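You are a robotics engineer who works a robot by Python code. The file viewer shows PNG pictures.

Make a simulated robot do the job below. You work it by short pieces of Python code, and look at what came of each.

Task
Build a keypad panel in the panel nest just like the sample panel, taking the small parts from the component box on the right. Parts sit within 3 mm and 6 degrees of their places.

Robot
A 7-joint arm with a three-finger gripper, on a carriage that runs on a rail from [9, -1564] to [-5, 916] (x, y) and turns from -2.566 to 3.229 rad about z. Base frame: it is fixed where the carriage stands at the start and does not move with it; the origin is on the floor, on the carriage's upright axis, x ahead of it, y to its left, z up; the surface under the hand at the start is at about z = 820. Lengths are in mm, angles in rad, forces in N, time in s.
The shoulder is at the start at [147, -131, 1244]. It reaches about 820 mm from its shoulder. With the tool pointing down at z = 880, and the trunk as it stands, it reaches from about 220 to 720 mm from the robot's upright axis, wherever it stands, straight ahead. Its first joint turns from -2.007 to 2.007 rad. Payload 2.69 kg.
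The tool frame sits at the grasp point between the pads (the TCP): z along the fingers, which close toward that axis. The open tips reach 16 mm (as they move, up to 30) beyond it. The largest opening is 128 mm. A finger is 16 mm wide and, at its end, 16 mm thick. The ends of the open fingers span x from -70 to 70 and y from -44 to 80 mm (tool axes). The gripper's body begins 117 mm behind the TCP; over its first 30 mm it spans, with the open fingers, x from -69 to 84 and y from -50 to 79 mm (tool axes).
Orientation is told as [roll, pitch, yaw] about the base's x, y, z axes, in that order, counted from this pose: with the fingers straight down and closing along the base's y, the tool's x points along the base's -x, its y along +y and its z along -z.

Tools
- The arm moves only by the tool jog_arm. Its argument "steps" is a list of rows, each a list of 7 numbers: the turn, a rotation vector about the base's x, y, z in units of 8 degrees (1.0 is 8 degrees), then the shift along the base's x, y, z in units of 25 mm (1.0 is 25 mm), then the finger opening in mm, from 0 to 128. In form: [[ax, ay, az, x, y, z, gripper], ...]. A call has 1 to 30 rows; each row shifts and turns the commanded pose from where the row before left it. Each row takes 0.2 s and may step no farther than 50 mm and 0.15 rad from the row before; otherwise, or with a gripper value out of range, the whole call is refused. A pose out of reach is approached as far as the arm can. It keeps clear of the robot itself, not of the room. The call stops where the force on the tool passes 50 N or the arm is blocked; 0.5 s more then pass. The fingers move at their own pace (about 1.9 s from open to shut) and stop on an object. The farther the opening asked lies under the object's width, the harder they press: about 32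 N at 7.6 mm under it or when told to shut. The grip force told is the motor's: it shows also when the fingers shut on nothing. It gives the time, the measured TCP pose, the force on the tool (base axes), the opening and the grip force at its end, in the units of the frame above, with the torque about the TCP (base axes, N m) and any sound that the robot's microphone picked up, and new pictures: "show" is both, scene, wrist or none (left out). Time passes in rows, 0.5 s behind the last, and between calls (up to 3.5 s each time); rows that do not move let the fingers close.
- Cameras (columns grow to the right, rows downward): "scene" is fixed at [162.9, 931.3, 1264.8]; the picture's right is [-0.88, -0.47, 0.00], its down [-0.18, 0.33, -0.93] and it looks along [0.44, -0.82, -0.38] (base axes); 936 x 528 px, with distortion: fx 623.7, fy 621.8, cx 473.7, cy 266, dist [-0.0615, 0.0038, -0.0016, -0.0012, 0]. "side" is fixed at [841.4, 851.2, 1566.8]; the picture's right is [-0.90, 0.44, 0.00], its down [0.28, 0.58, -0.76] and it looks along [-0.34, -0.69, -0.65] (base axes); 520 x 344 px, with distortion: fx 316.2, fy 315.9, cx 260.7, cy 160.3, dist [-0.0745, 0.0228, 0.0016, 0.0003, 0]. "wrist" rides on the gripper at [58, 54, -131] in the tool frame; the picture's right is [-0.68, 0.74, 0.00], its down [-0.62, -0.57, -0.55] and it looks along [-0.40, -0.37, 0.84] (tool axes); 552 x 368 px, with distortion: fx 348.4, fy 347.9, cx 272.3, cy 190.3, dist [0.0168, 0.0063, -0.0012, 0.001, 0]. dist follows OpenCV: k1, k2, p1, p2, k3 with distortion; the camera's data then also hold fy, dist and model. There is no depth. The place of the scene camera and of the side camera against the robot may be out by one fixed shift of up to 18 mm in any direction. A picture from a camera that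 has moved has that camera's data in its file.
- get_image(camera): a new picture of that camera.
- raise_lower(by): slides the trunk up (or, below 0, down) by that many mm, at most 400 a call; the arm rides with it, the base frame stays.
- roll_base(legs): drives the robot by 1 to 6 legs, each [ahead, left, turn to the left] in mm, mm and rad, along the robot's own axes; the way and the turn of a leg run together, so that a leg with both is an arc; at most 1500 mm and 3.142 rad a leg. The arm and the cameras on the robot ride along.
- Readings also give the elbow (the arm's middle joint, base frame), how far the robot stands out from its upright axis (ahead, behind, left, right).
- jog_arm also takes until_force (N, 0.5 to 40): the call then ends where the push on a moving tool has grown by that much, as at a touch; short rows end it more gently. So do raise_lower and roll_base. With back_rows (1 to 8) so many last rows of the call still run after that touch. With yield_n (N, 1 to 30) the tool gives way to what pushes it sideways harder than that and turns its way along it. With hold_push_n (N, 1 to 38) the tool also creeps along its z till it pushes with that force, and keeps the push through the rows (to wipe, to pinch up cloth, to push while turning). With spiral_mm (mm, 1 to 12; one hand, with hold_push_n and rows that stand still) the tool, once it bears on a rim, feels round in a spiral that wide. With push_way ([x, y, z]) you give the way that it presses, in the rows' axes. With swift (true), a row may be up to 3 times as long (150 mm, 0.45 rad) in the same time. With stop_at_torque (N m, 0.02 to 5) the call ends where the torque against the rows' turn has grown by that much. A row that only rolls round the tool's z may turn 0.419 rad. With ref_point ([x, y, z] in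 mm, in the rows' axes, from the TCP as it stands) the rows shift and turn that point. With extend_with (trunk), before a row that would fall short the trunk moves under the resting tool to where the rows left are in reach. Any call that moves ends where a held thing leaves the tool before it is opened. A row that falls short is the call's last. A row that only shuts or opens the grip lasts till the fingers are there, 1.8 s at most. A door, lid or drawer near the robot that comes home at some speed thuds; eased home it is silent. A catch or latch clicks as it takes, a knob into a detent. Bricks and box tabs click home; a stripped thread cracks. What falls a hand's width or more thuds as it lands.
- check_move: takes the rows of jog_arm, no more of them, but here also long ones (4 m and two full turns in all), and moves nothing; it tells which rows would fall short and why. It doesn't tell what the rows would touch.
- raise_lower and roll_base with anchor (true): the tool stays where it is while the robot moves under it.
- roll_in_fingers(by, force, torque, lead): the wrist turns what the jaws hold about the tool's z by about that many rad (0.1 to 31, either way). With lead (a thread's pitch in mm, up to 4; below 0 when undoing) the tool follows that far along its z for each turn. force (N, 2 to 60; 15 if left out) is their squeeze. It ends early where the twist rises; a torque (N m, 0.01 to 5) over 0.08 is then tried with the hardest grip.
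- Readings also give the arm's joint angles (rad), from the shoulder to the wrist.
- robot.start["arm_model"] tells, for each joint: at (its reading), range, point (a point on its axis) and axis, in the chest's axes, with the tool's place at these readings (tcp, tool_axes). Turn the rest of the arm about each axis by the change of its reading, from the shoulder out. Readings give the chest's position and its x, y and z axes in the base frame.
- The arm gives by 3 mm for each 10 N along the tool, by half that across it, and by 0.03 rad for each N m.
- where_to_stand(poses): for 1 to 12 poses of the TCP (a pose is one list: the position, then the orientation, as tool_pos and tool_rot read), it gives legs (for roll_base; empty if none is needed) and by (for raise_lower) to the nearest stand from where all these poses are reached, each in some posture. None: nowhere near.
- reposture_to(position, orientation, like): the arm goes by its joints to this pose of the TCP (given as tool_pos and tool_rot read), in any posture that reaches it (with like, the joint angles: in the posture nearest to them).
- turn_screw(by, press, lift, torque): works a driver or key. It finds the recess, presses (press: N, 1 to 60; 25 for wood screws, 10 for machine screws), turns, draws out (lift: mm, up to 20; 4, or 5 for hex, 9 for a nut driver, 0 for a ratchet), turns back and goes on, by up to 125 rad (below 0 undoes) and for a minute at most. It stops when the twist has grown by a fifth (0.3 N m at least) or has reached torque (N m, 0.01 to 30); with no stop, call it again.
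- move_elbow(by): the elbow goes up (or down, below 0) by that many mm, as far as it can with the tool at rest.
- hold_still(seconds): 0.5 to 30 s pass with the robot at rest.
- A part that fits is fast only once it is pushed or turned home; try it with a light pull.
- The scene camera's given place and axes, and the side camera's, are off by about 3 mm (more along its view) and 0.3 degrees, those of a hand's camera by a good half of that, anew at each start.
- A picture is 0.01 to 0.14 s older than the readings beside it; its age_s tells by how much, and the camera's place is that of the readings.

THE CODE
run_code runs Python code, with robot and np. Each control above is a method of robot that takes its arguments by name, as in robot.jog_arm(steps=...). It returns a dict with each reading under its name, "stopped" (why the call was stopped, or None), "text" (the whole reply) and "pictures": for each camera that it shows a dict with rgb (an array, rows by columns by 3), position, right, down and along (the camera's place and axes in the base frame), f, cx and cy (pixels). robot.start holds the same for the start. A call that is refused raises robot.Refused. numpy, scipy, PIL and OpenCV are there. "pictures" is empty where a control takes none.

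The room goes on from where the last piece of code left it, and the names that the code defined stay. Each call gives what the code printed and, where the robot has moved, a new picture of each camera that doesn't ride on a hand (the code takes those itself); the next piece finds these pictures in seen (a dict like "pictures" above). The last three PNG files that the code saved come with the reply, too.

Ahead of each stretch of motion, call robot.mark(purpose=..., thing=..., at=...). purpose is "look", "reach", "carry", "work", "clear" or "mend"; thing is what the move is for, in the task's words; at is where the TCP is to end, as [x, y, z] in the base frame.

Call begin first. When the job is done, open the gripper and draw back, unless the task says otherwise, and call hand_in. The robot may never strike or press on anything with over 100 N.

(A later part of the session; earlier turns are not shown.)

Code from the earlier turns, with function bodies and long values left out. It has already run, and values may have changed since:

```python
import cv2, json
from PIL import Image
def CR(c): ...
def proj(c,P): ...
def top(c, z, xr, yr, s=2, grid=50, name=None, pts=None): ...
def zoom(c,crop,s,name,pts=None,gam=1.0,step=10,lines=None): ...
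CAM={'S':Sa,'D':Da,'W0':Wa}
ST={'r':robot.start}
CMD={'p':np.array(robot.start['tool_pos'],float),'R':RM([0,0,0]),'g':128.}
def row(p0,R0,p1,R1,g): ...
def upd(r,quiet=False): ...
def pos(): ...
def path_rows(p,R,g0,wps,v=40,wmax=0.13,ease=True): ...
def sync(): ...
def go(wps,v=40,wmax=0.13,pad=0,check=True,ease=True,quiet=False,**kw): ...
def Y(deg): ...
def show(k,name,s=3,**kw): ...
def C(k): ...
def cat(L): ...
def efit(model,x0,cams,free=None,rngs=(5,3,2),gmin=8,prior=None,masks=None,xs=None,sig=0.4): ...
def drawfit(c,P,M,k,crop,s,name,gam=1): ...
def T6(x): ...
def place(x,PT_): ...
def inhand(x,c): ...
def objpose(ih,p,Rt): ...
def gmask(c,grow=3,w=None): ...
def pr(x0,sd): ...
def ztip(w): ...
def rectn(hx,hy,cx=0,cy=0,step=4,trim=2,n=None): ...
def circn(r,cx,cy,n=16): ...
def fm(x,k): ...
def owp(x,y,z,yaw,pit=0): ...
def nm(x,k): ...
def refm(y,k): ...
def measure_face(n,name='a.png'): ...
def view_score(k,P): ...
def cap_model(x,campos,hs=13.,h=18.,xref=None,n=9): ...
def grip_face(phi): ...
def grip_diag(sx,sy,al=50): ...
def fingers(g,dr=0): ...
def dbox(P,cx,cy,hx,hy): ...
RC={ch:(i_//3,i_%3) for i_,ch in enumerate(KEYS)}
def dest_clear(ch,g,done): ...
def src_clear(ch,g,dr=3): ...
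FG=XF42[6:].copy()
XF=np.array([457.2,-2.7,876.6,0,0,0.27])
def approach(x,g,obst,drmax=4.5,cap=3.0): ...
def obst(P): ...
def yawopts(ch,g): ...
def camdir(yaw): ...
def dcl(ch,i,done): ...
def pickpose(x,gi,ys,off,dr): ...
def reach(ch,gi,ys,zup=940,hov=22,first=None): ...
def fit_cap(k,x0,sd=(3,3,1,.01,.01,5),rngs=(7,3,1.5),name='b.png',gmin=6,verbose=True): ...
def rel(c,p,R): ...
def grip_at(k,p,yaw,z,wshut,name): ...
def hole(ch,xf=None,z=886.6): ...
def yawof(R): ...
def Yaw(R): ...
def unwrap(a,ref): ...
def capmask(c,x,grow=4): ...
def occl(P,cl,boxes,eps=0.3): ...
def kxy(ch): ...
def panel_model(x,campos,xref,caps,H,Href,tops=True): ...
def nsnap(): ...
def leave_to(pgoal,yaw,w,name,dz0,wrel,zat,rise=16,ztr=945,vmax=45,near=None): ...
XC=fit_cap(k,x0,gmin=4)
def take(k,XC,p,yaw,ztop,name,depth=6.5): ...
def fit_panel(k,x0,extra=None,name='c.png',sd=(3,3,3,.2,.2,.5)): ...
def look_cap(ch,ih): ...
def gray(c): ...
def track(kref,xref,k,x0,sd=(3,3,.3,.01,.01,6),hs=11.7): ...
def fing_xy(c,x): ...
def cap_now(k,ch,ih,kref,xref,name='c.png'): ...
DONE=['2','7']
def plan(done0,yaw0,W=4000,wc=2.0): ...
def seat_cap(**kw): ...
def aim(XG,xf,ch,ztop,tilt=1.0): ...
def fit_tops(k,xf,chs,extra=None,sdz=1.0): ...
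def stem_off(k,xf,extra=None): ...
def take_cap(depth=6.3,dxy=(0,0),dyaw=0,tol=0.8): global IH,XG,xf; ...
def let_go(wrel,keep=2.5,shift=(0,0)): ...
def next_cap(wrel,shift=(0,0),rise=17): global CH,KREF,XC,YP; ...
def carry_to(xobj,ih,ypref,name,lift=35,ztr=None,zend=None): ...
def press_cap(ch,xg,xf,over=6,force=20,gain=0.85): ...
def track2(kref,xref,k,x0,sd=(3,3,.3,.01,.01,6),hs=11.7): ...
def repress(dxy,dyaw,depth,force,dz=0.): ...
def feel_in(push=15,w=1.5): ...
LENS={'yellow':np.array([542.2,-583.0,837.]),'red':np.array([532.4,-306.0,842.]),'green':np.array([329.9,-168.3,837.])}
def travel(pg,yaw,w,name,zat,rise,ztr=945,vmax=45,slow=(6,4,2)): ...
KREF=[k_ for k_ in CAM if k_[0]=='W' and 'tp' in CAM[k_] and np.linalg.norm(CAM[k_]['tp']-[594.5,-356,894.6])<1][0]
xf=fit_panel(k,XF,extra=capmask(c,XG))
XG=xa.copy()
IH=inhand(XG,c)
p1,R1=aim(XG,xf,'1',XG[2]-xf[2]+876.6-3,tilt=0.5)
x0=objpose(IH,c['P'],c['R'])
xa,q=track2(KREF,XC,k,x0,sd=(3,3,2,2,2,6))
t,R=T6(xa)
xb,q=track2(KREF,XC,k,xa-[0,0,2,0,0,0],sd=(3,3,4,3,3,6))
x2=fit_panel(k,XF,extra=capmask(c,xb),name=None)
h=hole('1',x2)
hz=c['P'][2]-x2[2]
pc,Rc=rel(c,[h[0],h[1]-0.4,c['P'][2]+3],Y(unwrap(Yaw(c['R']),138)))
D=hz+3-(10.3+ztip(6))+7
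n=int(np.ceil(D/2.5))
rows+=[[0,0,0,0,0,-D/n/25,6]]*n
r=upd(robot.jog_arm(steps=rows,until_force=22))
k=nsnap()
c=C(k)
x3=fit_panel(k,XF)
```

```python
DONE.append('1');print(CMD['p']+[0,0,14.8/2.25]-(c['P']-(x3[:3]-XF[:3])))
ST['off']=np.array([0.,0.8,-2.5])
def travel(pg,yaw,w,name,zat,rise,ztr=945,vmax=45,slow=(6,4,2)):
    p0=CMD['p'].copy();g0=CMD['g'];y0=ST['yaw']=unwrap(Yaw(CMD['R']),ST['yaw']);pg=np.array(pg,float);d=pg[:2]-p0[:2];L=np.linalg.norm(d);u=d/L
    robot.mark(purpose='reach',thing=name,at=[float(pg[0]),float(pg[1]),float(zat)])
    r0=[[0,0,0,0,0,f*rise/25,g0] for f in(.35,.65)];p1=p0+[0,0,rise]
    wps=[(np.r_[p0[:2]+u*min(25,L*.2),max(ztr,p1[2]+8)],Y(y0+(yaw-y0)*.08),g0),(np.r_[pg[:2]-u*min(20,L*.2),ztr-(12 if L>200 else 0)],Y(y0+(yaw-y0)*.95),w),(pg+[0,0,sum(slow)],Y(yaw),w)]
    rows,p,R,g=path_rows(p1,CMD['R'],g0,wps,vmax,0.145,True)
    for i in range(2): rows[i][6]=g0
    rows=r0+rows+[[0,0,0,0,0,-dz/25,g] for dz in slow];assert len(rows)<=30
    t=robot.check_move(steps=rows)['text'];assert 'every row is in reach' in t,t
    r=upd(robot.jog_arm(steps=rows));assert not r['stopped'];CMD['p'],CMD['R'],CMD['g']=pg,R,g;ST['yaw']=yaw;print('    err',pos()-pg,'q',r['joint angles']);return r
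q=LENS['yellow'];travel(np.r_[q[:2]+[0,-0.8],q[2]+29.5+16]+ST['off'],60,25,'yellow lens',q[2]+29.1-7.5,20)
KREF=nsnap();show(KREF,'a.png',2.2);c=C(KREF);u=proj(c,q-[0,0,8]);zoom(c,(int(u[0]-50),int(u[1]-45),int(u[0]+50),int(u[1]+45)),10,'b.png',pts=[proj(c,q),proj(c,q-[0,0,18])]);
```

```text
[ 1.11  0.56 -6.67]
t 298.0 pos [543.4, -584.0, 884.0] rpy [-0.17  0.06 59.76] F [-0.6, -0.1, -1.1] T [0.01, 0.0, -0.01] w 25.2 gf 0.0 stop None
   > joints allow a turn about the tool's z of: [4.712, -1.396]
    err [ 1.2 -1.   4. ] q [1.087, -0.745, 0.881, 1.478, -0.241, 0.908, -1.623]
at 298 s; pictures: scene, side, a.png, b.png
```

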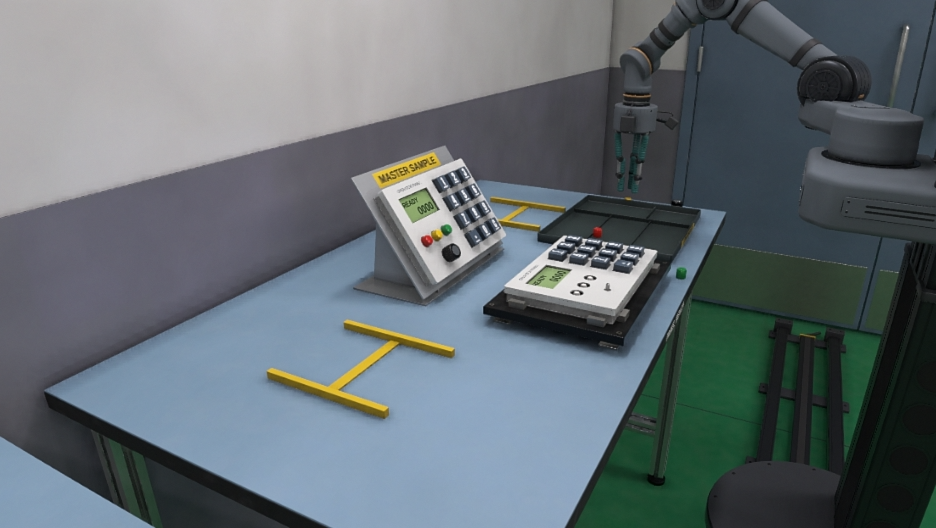

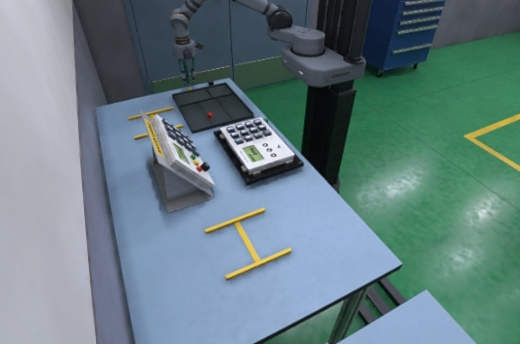

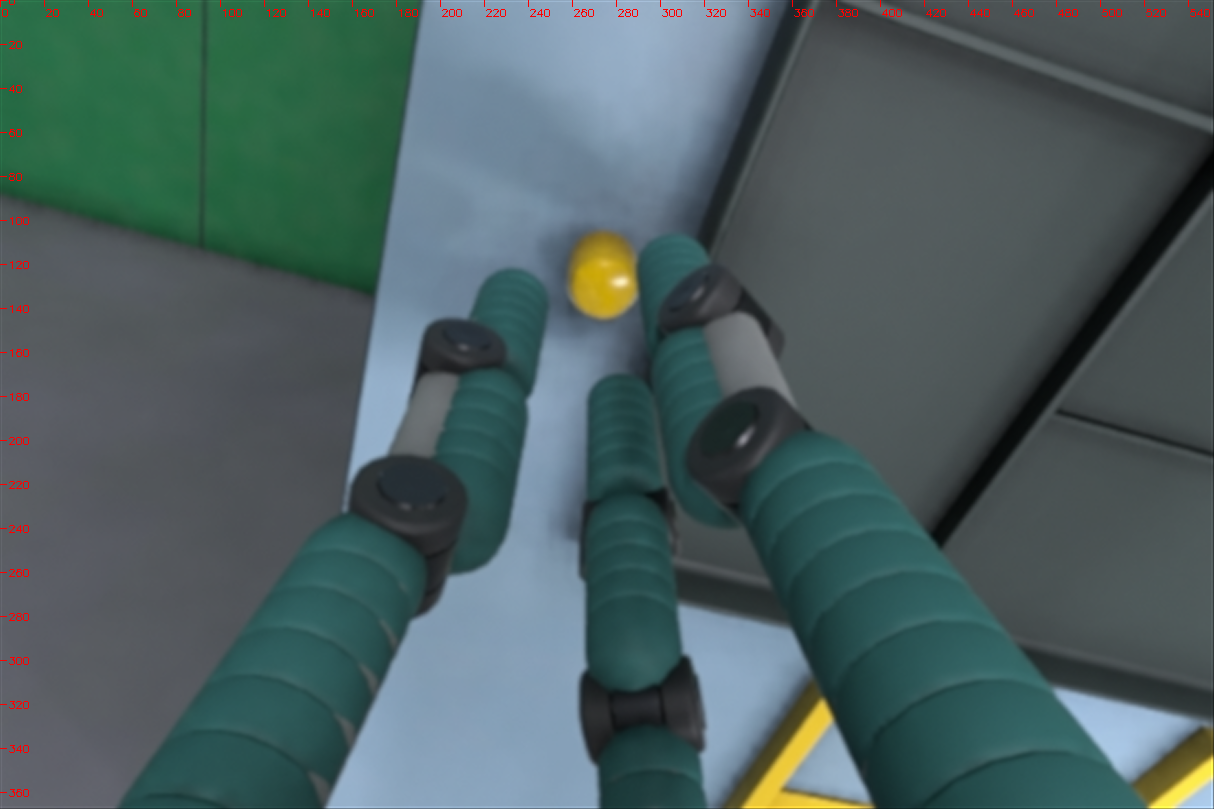

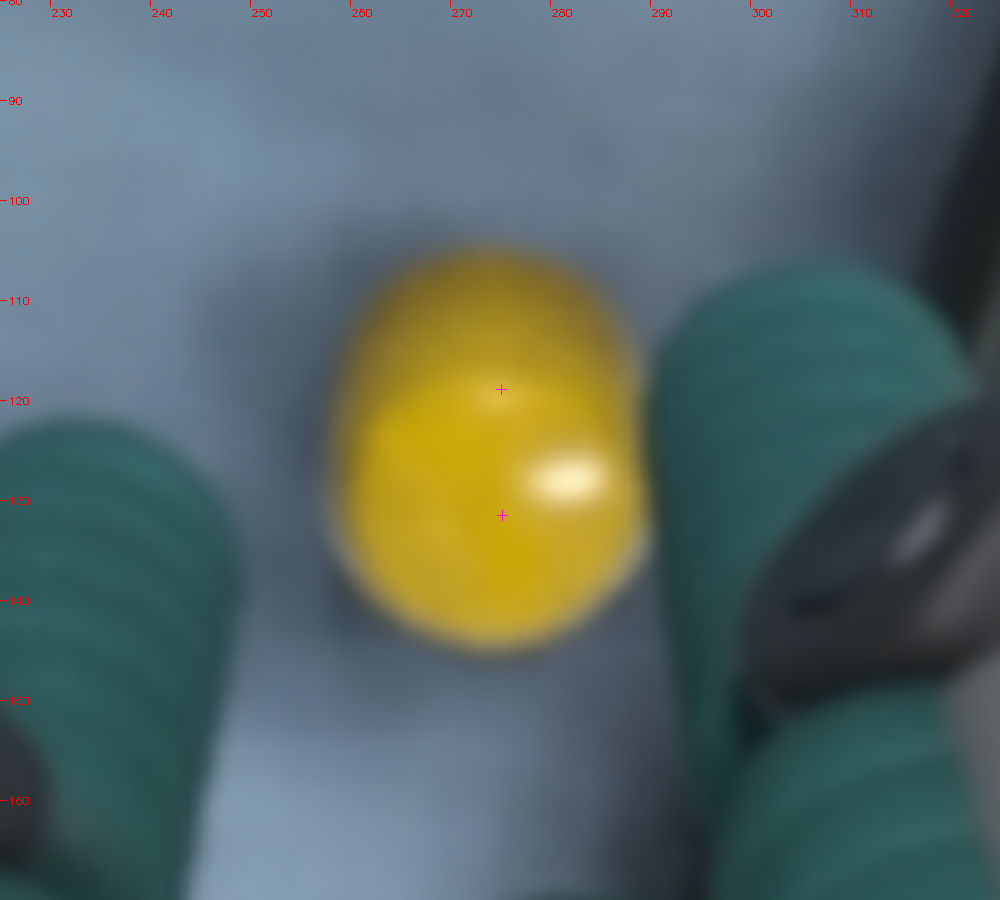

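```python
CMD['p']=CMD['p']+[0,0,4.3];ST['off']=np.array([0.,0.8,0.])
def lens_pts(r,hs,hd):
    a=np.linspace(0,2*np.pi,120,endpoint=False);pr_=[(r,0),(r,hs)]+[(r*np.cos(b),hs+hd*np.sin(b)) for b in np.linspace(.15,1.3,8)]
    return np.vstack([np.c_[rr*np.cos(a),rr*np.sin(a),np.full(120,z)] for rr,z in pr_])
def sil_model(c,xref,Sref,nd=40):
    """returns f(x,S): silhouette points and tangents for a body of revolution whose samples are S (origin at its foot)"""
    t,R=T6(xref);u=proj(c,Sref@R.T+t);idx=[];T=[];CRm=CR(c)
    for a in np.linspace(0,2*np.pi,nd,endpoint=False):
        n=np.array([np.cos(a),np.sin(a)]);i=np.argmax(u@n);idx.append((i,i,0));T.append(-n[1]*CRm[0]+n[0]*CRm[1])
    ax=proj(c,t+R[:,2]*10)-proj(c,t);ax/=np.linalg.norm(ax)
    for sg in(1,-1):
        n=sg*np.array([-ax[1],ax[0]]);i=np.argmax(u[:120]@n)
        for f in(.2,.4,.6,.8): idx.append((i,i+120,f));T.append(R[:,2])
    I=np.array(idx);a,b,f=I[:,0].astype(int),I[:,1].astype(int),I[:,2:];T=np.array(T)
    def m(x,S): t,R=T6(x);return (S[a]*(1-f)+S[b]*f)@R.T+t,T
    return m
LG=np.array([9.,15.,3.])
ky=['W50','W79',KREF,'W54'];cams={k_:C(k_) for k_ in ky}
x0=np.array([542.2,-583.0,819.,0,0,0]);ms={k_:sil_model(cams[k_],x0,lens_pts(*LG)) for k_ in ky}
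def mod(z,k_):
    i=ky.index(k_);return ms[k_](np.r_[z[3+2*i:5+2*i],819,0,0,0],lens_pts(*z[:3]))
z0=np.r_[LG,np.tile(x0[:2],len(ky))]
z,i=efit(mod,z0,cams,rngs=(4,2.5,1.5),masks={k_:gmask(cams[k_],2) for k_ in ky},gmin=6,prior=pr(z0,[1,4,3]+[3]*8));print(z,i['sd'],i['med'],i['n'])
ims=[]
for k_ in ky:
    u=proj(cams[k_],x0[:3]+[0,0,9]);ims.append(drawfit(cams[k_],mod(z,k_)[0],i['M'],k_,(int(u[0]-30),int(u[1]-30),int(u[0]+30),int(u[1]+30)),8,None))
Image.fromarray(np.hstack(ims)).save('a.png')
c=C(KREF);im=top(c,838,(490,580),(-610,-545),s=10,grid=5);Image.fromarray((255*(im/255.)**.6).astype(np.uint8)).save('b.png')
```

```text
[   8.56   15.16    5.14  543.4  -583.8   544.29 -583.88  542.64 -583.58  543.63 -584.28] [0.08 0.56 1.61 0.09 0.13 0.3  0.19 0.11 0.1  0.14 0.16] 0.1596703572641521 141
at 298 s; pictures: a.png, b.png
```

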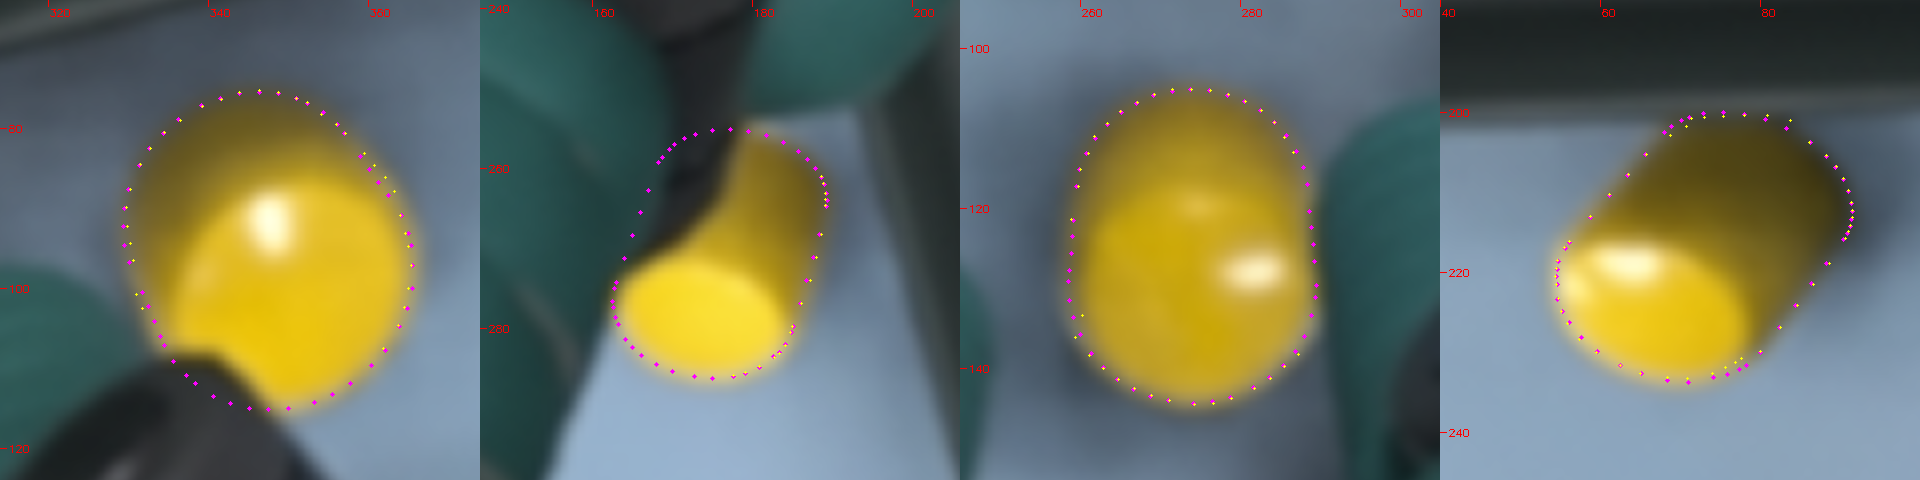

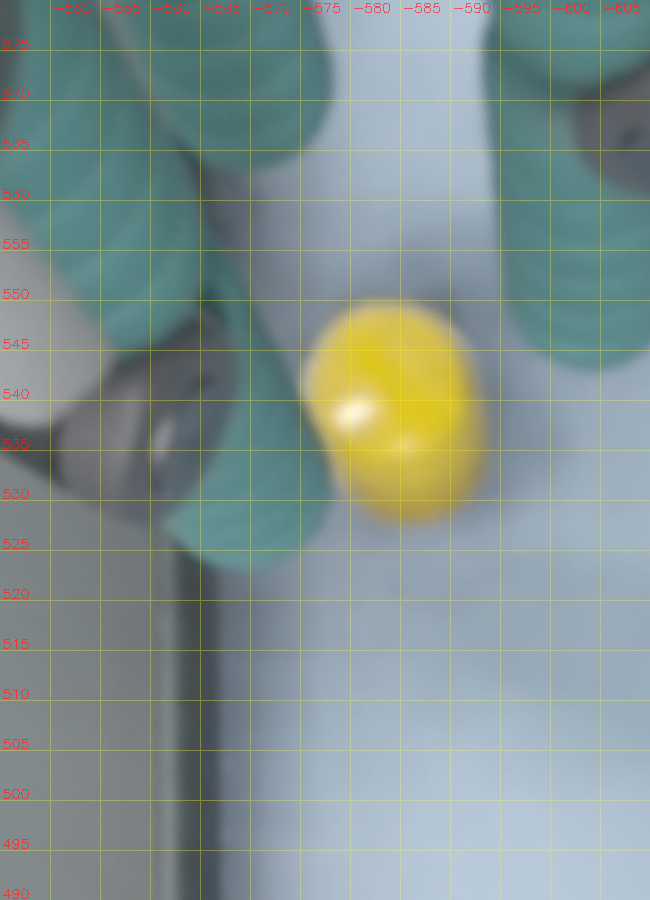

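```python
XS=np.array([712.77,-0.06,932.27,0.21,-55.28,0.51]);XL=np.r_[z[7:9],819,0,0,0]
Pl=place(XS,(np.array([[-20,104.4,8],[-20,72.4,8],[-20,40.4,8],[-58,72.4,12.]]),np.zeros((4,3))))[0];cand=[]
for k_ in CAM:
    if k_[0]=='W':
        c=C(k_);u=proj(c,Pl);m=gmask(c,4);ok=np.isfinite(u).all(1)&(u[:,0]>15)&(u[:,0]<537)&(u[:,1]>15)&(u[:,1]<353);n=[j for j in np.where(ok)[0] if not m[int(u[j,1]),int(u[j,0])]]
        if n: cand.append(k_);print(k_,[int(j) for j in n],np.round(T6(XS)[1].T@(c['position']-XS[:3])))
zoom(CAM['S71'],(412,222,472,270),20,'a.png');
```

```text
W11 [0, 3] [-29. -54. 365.]
W108 [3] [-10. -94. 237.]
at 298 s; pictures: a.png
```

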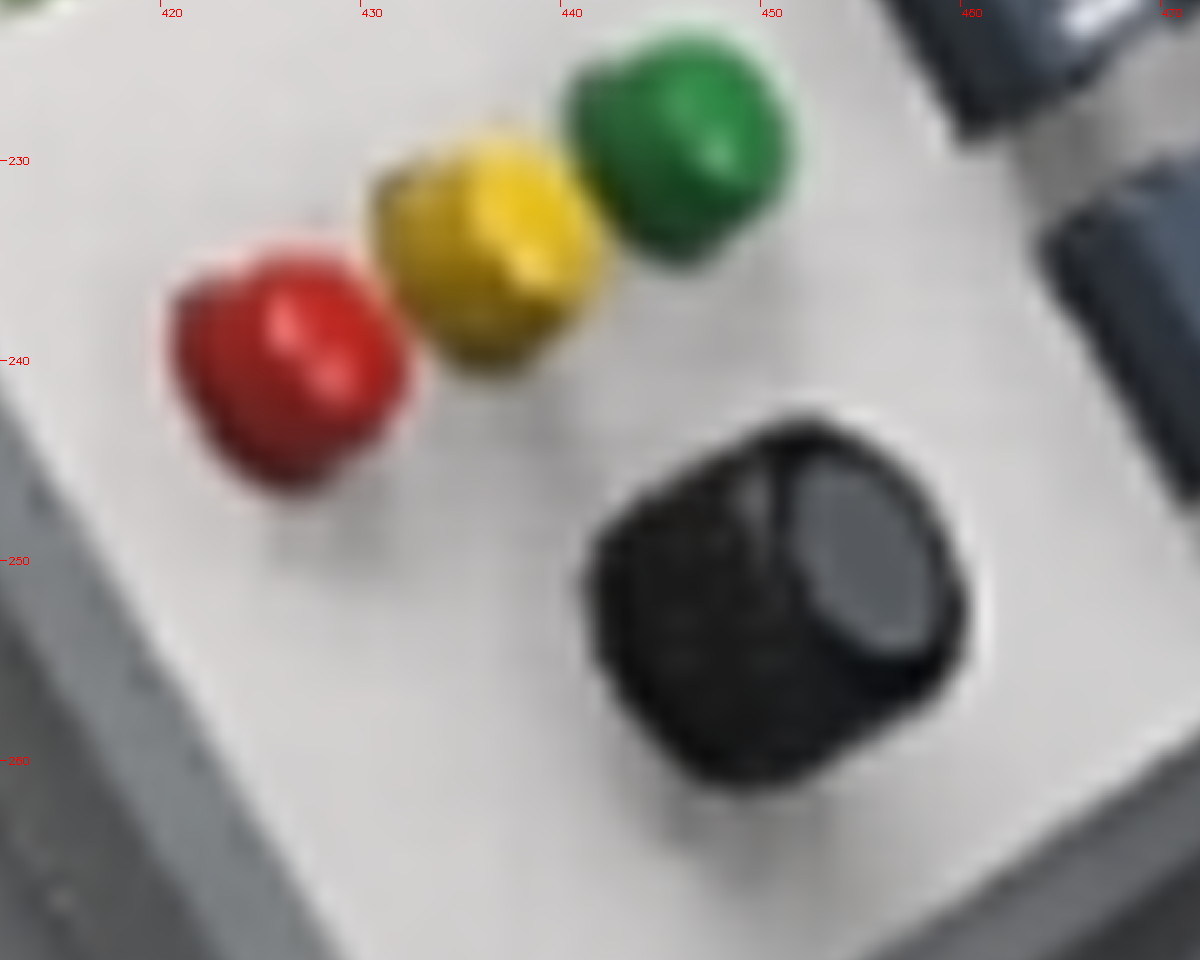

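```python
cs=C('S71');x0=np.r_[XS,10.2]
f=lambda x,kk:panel_model(x,cs['position'],x0,list(RC),x[6],10)
xs_,i=efit(f,x0,{'S71':cs},rngs=(2.5,1.5,1.0),gmin=8,prior=pr(x0,[4,4,4,1,1,1,.2]));print(xs_,i['sd'],i['med'])
from scipy.spatial import ConvexHull
ims=[]
for H in(8,10,12):
    L=[]
    for Yc in(104.42,72.42,40.42):
        S=lens_pts(8.9,16,2);S=S+[-20,Yc,H-18];S[:,2]=np.maximum(S[:,2],0);u=proj(cs,place(xs_,(S,S*0))[0]);hv=ConvexHull(u).vertices;L.append(u[np.r_[hv,hv[0]]])
        P=circn(9.85,-20,Yc,40)[0];L.append(proj(cs,place(xs_,(P,P*0))[0]))
    S=lens_pts(13.5,H+9,.5)+[-58,72.4,0];u=proj(cs,place(xs_,(S,S*0))[0]);hv=ConvexHull(u).vertices;L.append(u[np.r_[hv,hv[0]]])
    ims.append(zoom(cs,(417,220,463,265),14,None,lines=L))
Image.fromarray(np.hstack(ims)).save('a.png')
```

```text
[714.53   1.45 929.96  -0.15 -54.94   0.46  10.79] [0.38 0.63 0.23 0.07 0.08 0.07 0.13] 0.1280774264111649
at 298 s; pictures: a.png
```

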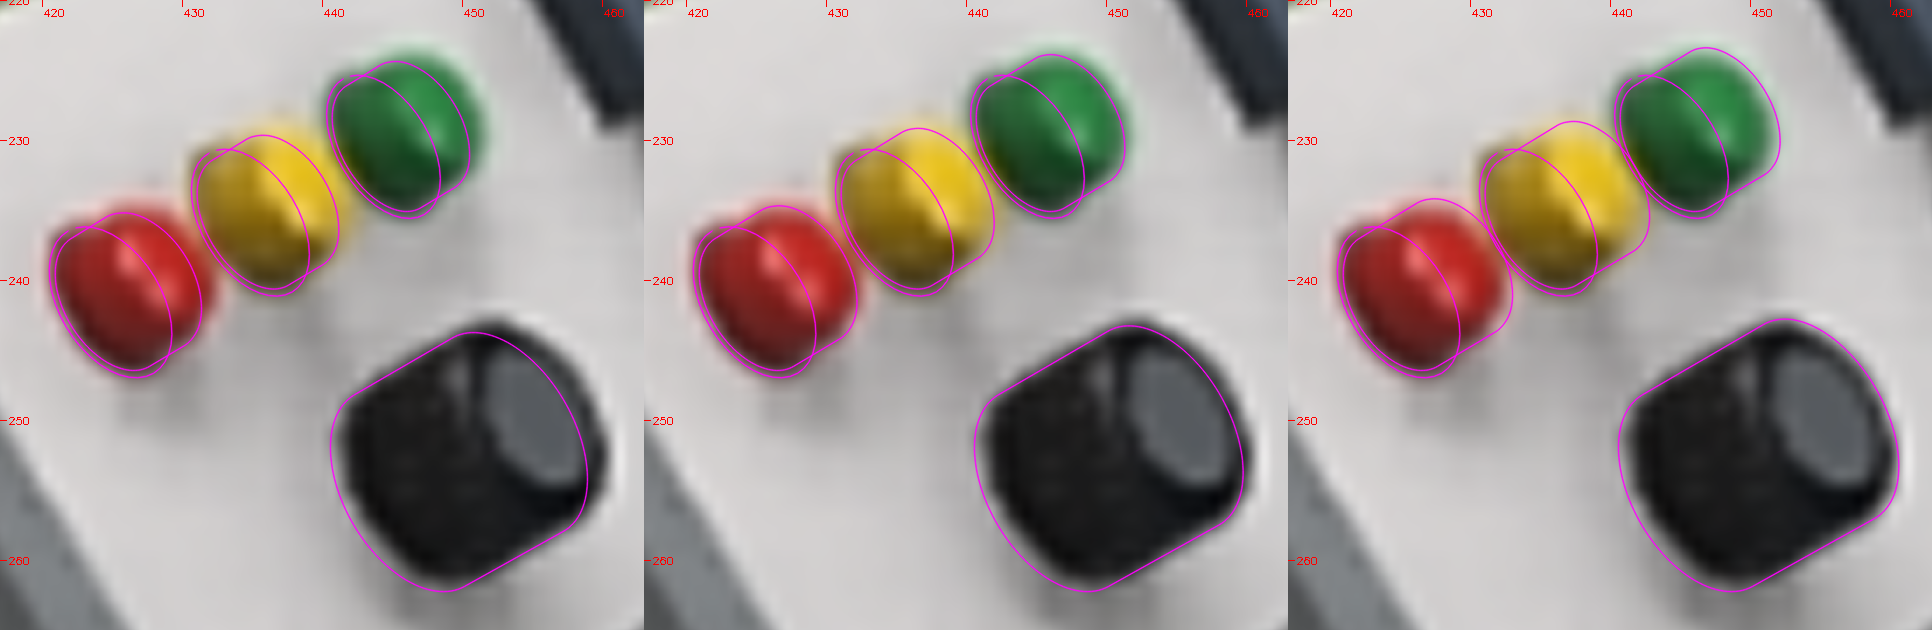

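```python
LG=np.array([8.7,15.3,3.5]);SL=lens_pts(*LG)
def fit_rev(k,x0,S,sd=(3,3,.3,.01,.01,.01),rngs=(4,2.5,1.5),name='b.png',gmin=6,grow=2,extra=None,R_=35):
    c=C(k);x0=np.array(x0,float);m=sil_model(c,x0,S);mk=gmask(c,grow) if extra is None else gmask(c,grow)|extra
    x,i=efit(lambda x,kk:m(x,S),x0,{k:c},rngs=rngs,masks={k:mk},gmin=gmin,prior=pr(x0,sd));print('fit',x,'sd',i['sd'],'med %.2f'%i['med'],'n',i['n'])
    if name:
        u=proj(c,x[:3]+[0,0,9]);drawfit(c,m(x,S)[0],i['M'],k,(int(u[0]-R_*1.6),int(u[1]-R_*1.2),int(u[0]+R_*1.6),int(u[1]+R_*1.2)),350/R_,name,gam=.75)
    return x
def down_to(k,p,yaw,z,name,gain=0.6):
    c=C(k);pt,Rt=rel(c,[p[0],p[1],z],Y(yaw));po=np.r_[p,z]+ST['off'];pt=gain*pt+(1-gain)*po
    robot.mark(purpose='reach',thing=name,at=[float(p[0]),float(p[1]),float(z)])
    r=go([(pt+[0,0,(CMD['p'][2]-pt[2])*0.6],Rt,None),(pt,Rt,None)],v=10,until_force=4,quiet=True);assert not r['stopped'],r['text'];return r
XL=fit_rev(KREF,XL,SL,name=None)
down_to(KREF,XL[:2]+[0,-0.4],60,858.6,'yellow lens')
k=nsnap();c=C(k);x1=fit_rev(k,XL,SL);print('tool-lens',c['P']-x1[:3])
```

```text
fit [ 542.73 -583.49  818.84    0.     -0.      0.  ] sd [0.18 0.09 0.41 0.01 0.01 0.01] med 0.10 n 39
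fit [ 542.91 -583.75  819.78    0.     -0.      0.  ] sd [0.34 0.12 0.71 0.01 0.01 0.01] med 0.11 n 37
tool-lens [ 0.93  0.03 40.14]
at 300 s; pictures: scene, side, b.png
```

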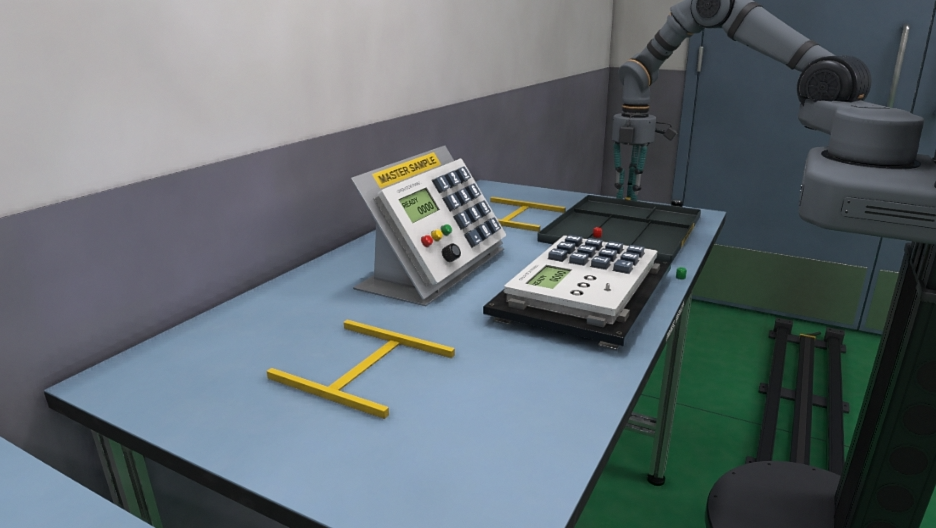

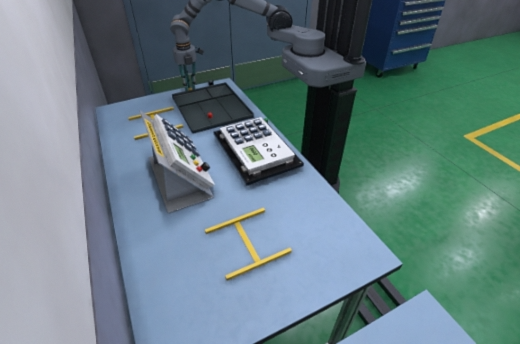

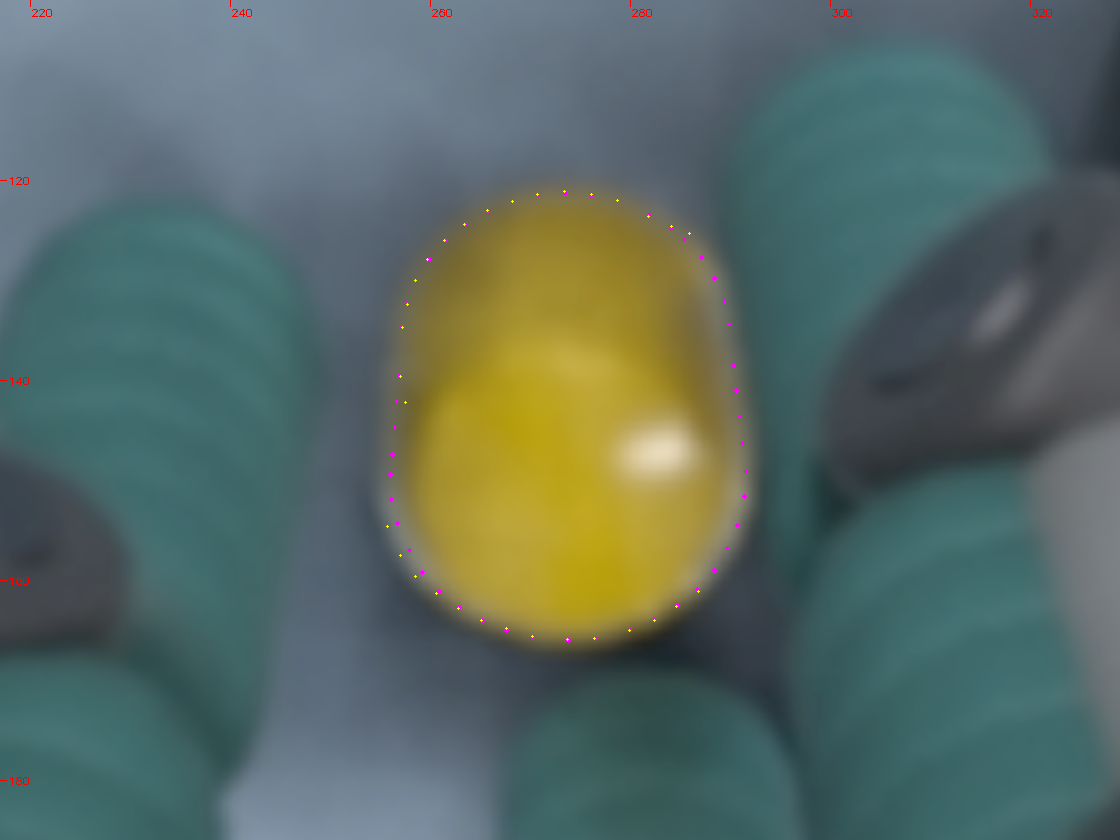

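```python
def shut(w,e=(0,0,0)):
    e=np.array(e,float);rows=[] if not e.any() else [[0,0,0,*(e/25),CMD['g']]]
    r=upd(robot.jog_arm(steps=rows+[[0,0,0,0,0,0,w]]*2));CMD['g']=w;CMD['p']=CMD['p']+e;return r
r=shut(8,(-0.4,0,-0.7));assert 14<r['width']<21;ST['held']='yellow lens'
k=nsnap();c=C(k);x0=np.r_[c['P'][:2],c['P'][2]-39.6,0,0,0];xg=fit_rev(k,x0,SL,sd=(2,2,.5,1,1,.01),rngs=(3,2,1.5),grow=1);IH=inhand(xg,c);print(IH[0])
```

```text
t 300.6 pos [542.9, -583.4, 858.8] rpy [ 0.06 -0.11 60.22] F [0.2, 0.1, 0.1] T [-0.03, -0.02, 0.01] w 17.4 gf 26.0 stop None
   > mean force: [0.11, 0.09, 0.35]
   > joints allow a turn about the tool's z of: [4.712, -1.396]
fit [ 542.21 -583.71  819.76    0.7     0.49   -0.  ] sd [0.27 0.17 0.5  1.72 1.14 0.01] med 0.13 n 22
[ 0.47  0.47 39.53]
at 301 s; pictures: scene, side, b.png
```

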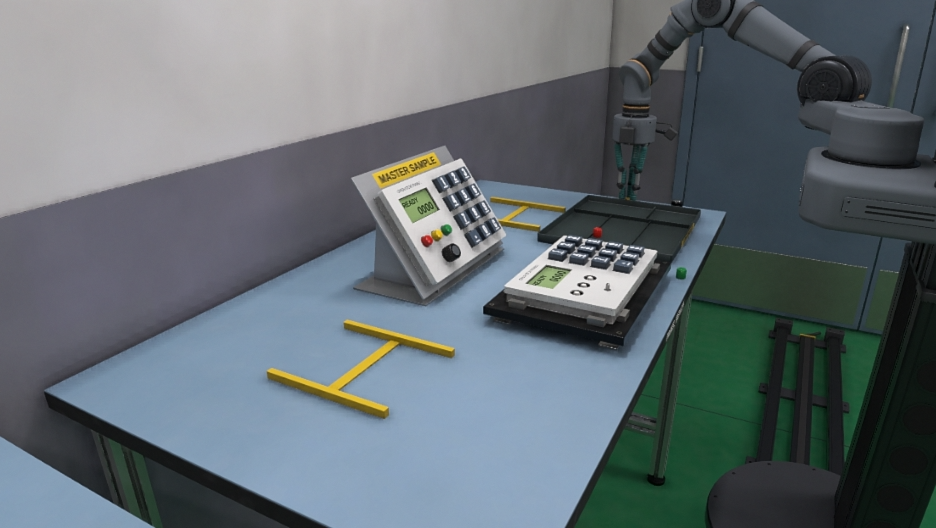

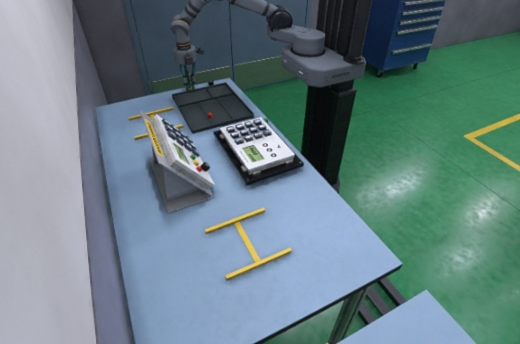

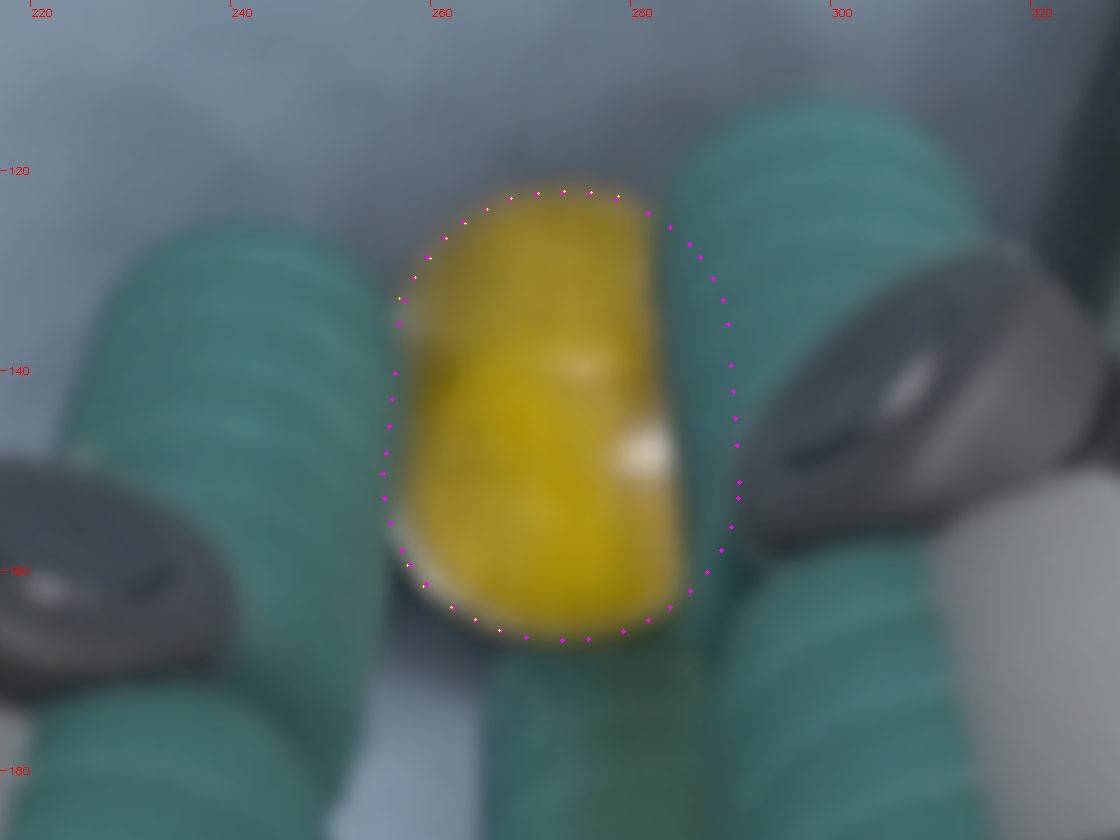

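```python
LY={'red':104.42,'yellow':72.42,'green':40.42};LDONE=[]
def spot(xf,X,Yc,z): t,R=T6(xf);return np.r_[t+R@[X,Yc,z],0,0,0]
def panel_model(x,campos,xref,caps,H,Href,tops=True):
    hx,hy,wx,wy,lr,kh,th,sk,wX,wY,lY,kY=FG
    t,R=T6(xref);cl=R.T@(np.asarray(campos)-t)
    boxes=[((kxy(ch)[0]-13.6,kxy(ch)[1]-13.6,0),(kxy(ch)[0]+13.6,kxy(ch)[1]+13.6,Href+.3)) for ch in caps]
    L=[rectn(hx,hy,n=(40,60),trim=6)[:2],rectn(wx,wy,wX,wY,n=(14,28))[:2]]+[rectn(kh,kh,*kxy(ch),n=(7,7),trim=2.5)[:2] for ch in RC]
    L+=[circn(lr,-20,LY[n_],24)[:2] for n_ in LY if n_ not in LDONE]
    boxes+=[((-28,LY[n_]-8,0),(-12,LY[n_]+8,10)) for n_ in LDONE]
    P,T=cat(L);P=P.copy();P[occl(P,cl,boxes)]=np.nan;L=[(P,T)]
    if tops:
        for ch in caps:
            P,T,N=rectn(13,13,*kxy(ch),n=(7,7),trim=2.5);P[:,2]=H[ch] if isinstance(H,dict) else H;L.append((P,T))
    return place(x,cat(L))
def revmask(c,x,S,grow=3):
    m=np.zeros(c['rgb'].shape[:2],np.uint8);cv2.fillConvexPoly(m,cv2.convexHull(proj(c,place(x,(S,S*0))[0]).round().astype(np.int32)),1)
    return cv2.dilate(m,np.ones((2*grow+1,)*2,np.uint8))>0
def look_rev(X,Yc,S,refit=True):
    k=nsnap();c=C(k);x0=objpose(IH,c['P'],c['R']);xg=fit_rev(k,x0,S,sd=(1,1,.1,.01,.01,.01),rngs=(2,1.3),grow=1) if refit else x0
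    xf=fit_panel(k,XF,extra=revmask(c,x0,S));h=spot(xf,X,Yc,0)
    print('in hand',inhand(xg,c)[0],'foot-hole',(xg-h)[:3],'(by grip:',(x0-h)[:3],') tilt',xg[3:5]-xf[3:5],'caps',stem_off(k,xf)[0])
    ST['off']=CMD['p']+[0,0,max(ST['r']['force'][2],0)/2.25]-(c['P']-(xf[:3]-XF[:3]));print('off',ST['off']);return k,x0,xg,xf
xg[3:]=0;IH=inhand(xg,c)
carry_to(spot(XF,-20,LY['yellow'],4.),IH,60,'yellow lens');k,x0,XG,xf=look_rev(-20,LY['yellow'],SL)
```

```text
t 305.2 pos [438.2, 68.6, 923.1] rpy [-0.06 -0.23 60.05] F [-0.4, -0.4, -0.4] T [-0.04, 0.0, -0.02] w 17.4 gf 26.2 stop None
   > joints allow a turn about the tool's z of: [3.316, -2.618]
    err [ 0.71 -1.92  2.97] q [0.129, -1.183, 0.848, 1.368, -0.293, 1.08, -0.283]
fit [435.96  68.95 884.25   0.03  -0.14  -0.11] sd [0.11 0.11 0.1  0.01 0.01 0.01] med 0.13 n 23
face [457.64  -2.45 877.55   0.07  -0.08   0.33] [0.05 0.04 0.08 0.06 0.06 0.03] 0.12 196
in hand [ 1.1   0.82 39.52] foot-hole [-1.26 -0.91  6.64] (by grip: [-0.64 -0.53  6.64] ) tilt [-0.04 -0.06] caps [ 0.53 -0.81  0.01 10.4 ]
off [ 0.81  1.38 -2.71]
at 305 s; pictures: scene, side, b.png, c.png
```

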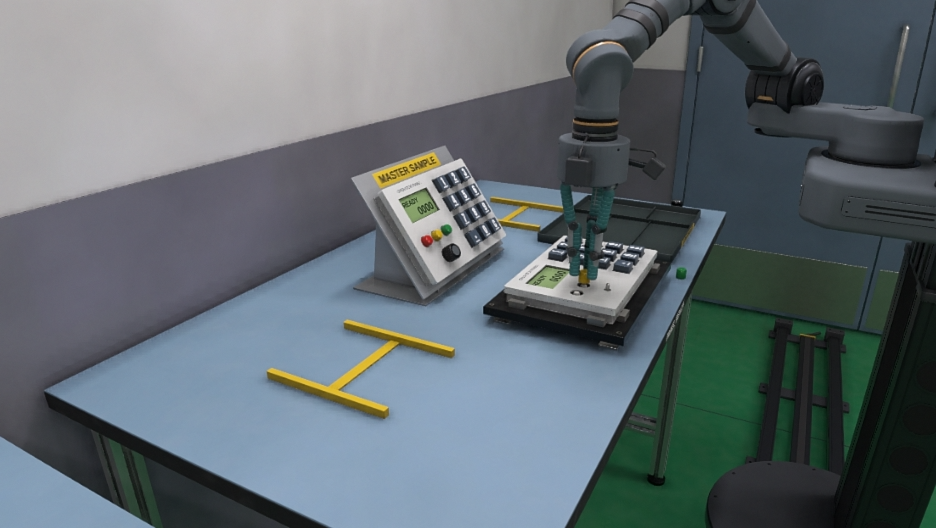

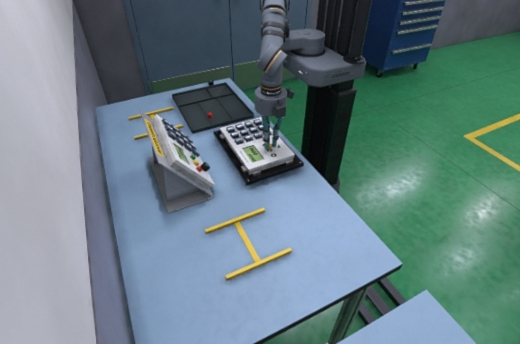

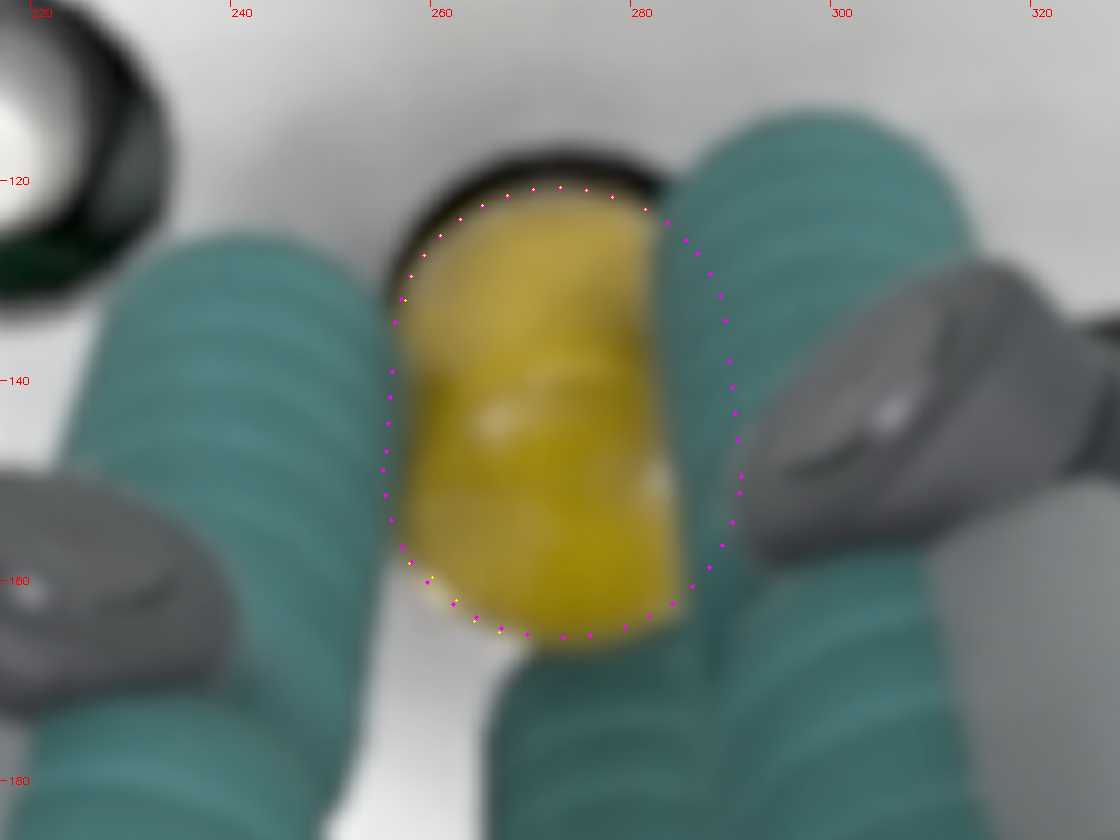

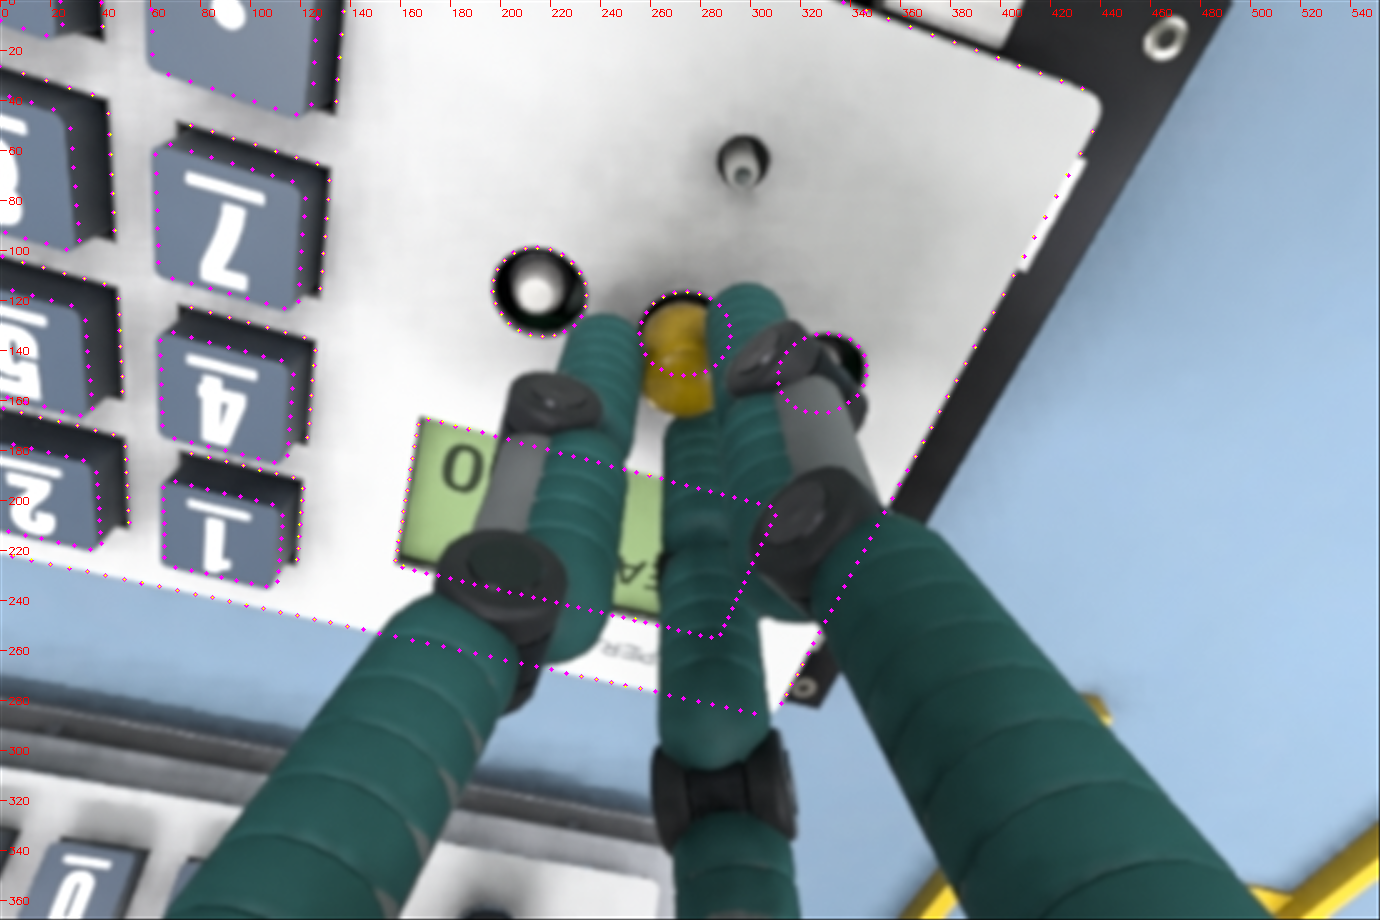

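```python
def press_rev(err,hfoot,seat,name,gain=0.75,over=5.5,force=18):
    """err: foot minus aim (x,y); hfoot: foot over the face now; seat: foot over the face when home"""
    dz=max(0.3,hfoot-3.5) if seat<-5 else max(0.3,hfoot-12)
    p1=CMD['p']+np.r_[-gain*np.array(err[:2]),-dz];D=hfoot-dz-seat+over;n=int(np.ceil((D-1)/2.6));g=CMD['g'];R1=Y(unwrap(Yaw(CMD['R']),ST['yaw']))
    robot.mark(purpose='work',thing=name,at=(pos()-[0,0,hfoot-seat]).tolist())
    rows=[row(CMD['p'],CMD['R'],p1,CMD['R'],g),[0,0,0,0,0,-1/25,g]]+[[0,0,0,0,0,-(D-1)/n/25,g]]*n
    r=upd(robot.jog_arm(steps=rows,until_force=force));CMD['p']=p1-[0,0,D]
    if r['stopped']: CMD['p'][2]=pos()[2]-max(r['force'][2],0)/2.25
    return r
e=(XG+x0)/2-spot(xf,-20,LY['yellow'],0);print(e[:3])
r=press_rev(e[:2]-[0.25,-0.25],e[2],-8,'yellow lens')
k,x0,XG,xf=look_rev(-20,LY['yellow'],SL)
```

```text
[-0.95 -0.72  6.64]
t 307.3 pos [439.0, 71.7, 917.2] rpy [-0.17 -0.23 60.05] F [0.4, -0.7, 3.4] T [0.02, -0.06, 0.02] w 17.4 gf 25.8 stop stopped in row 8: the force on the tool changed by as much as was asked; the commanded pose now lies on the row's line, as far along as the tool got
   > joints allow a turn about the tool's z of: [3.316, -2.618]
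   > stopped in row 8: the force on the tool changed by as much as was asked; the commanded pose now lies on the row's line, as far along as the tool got
fit [438.01  72.17 876.91   0.    -0.24  -0.09] sd [0.13 0.12 0.1  0.01 0.01 0.01] med 0.11 n 22
face [458.14  -1.95 876.8    0.04  -0.08   0.34] [0.05 0.04 0.07 0.06 0.05 0.03] 0.14 192
in hand [ 0.72  0.67 39.53] foot-hole [0.31 1.83 0.09] (by grip: [0.61 1.95 0.1 ] ) tilt [-0.03 -0.16] caps [ 0.62 -0.1  -0.11 10.36]
off [ 0.55 -0.76  0.95]
at 307 s; pictures: scene, side, b.png, c.png
```

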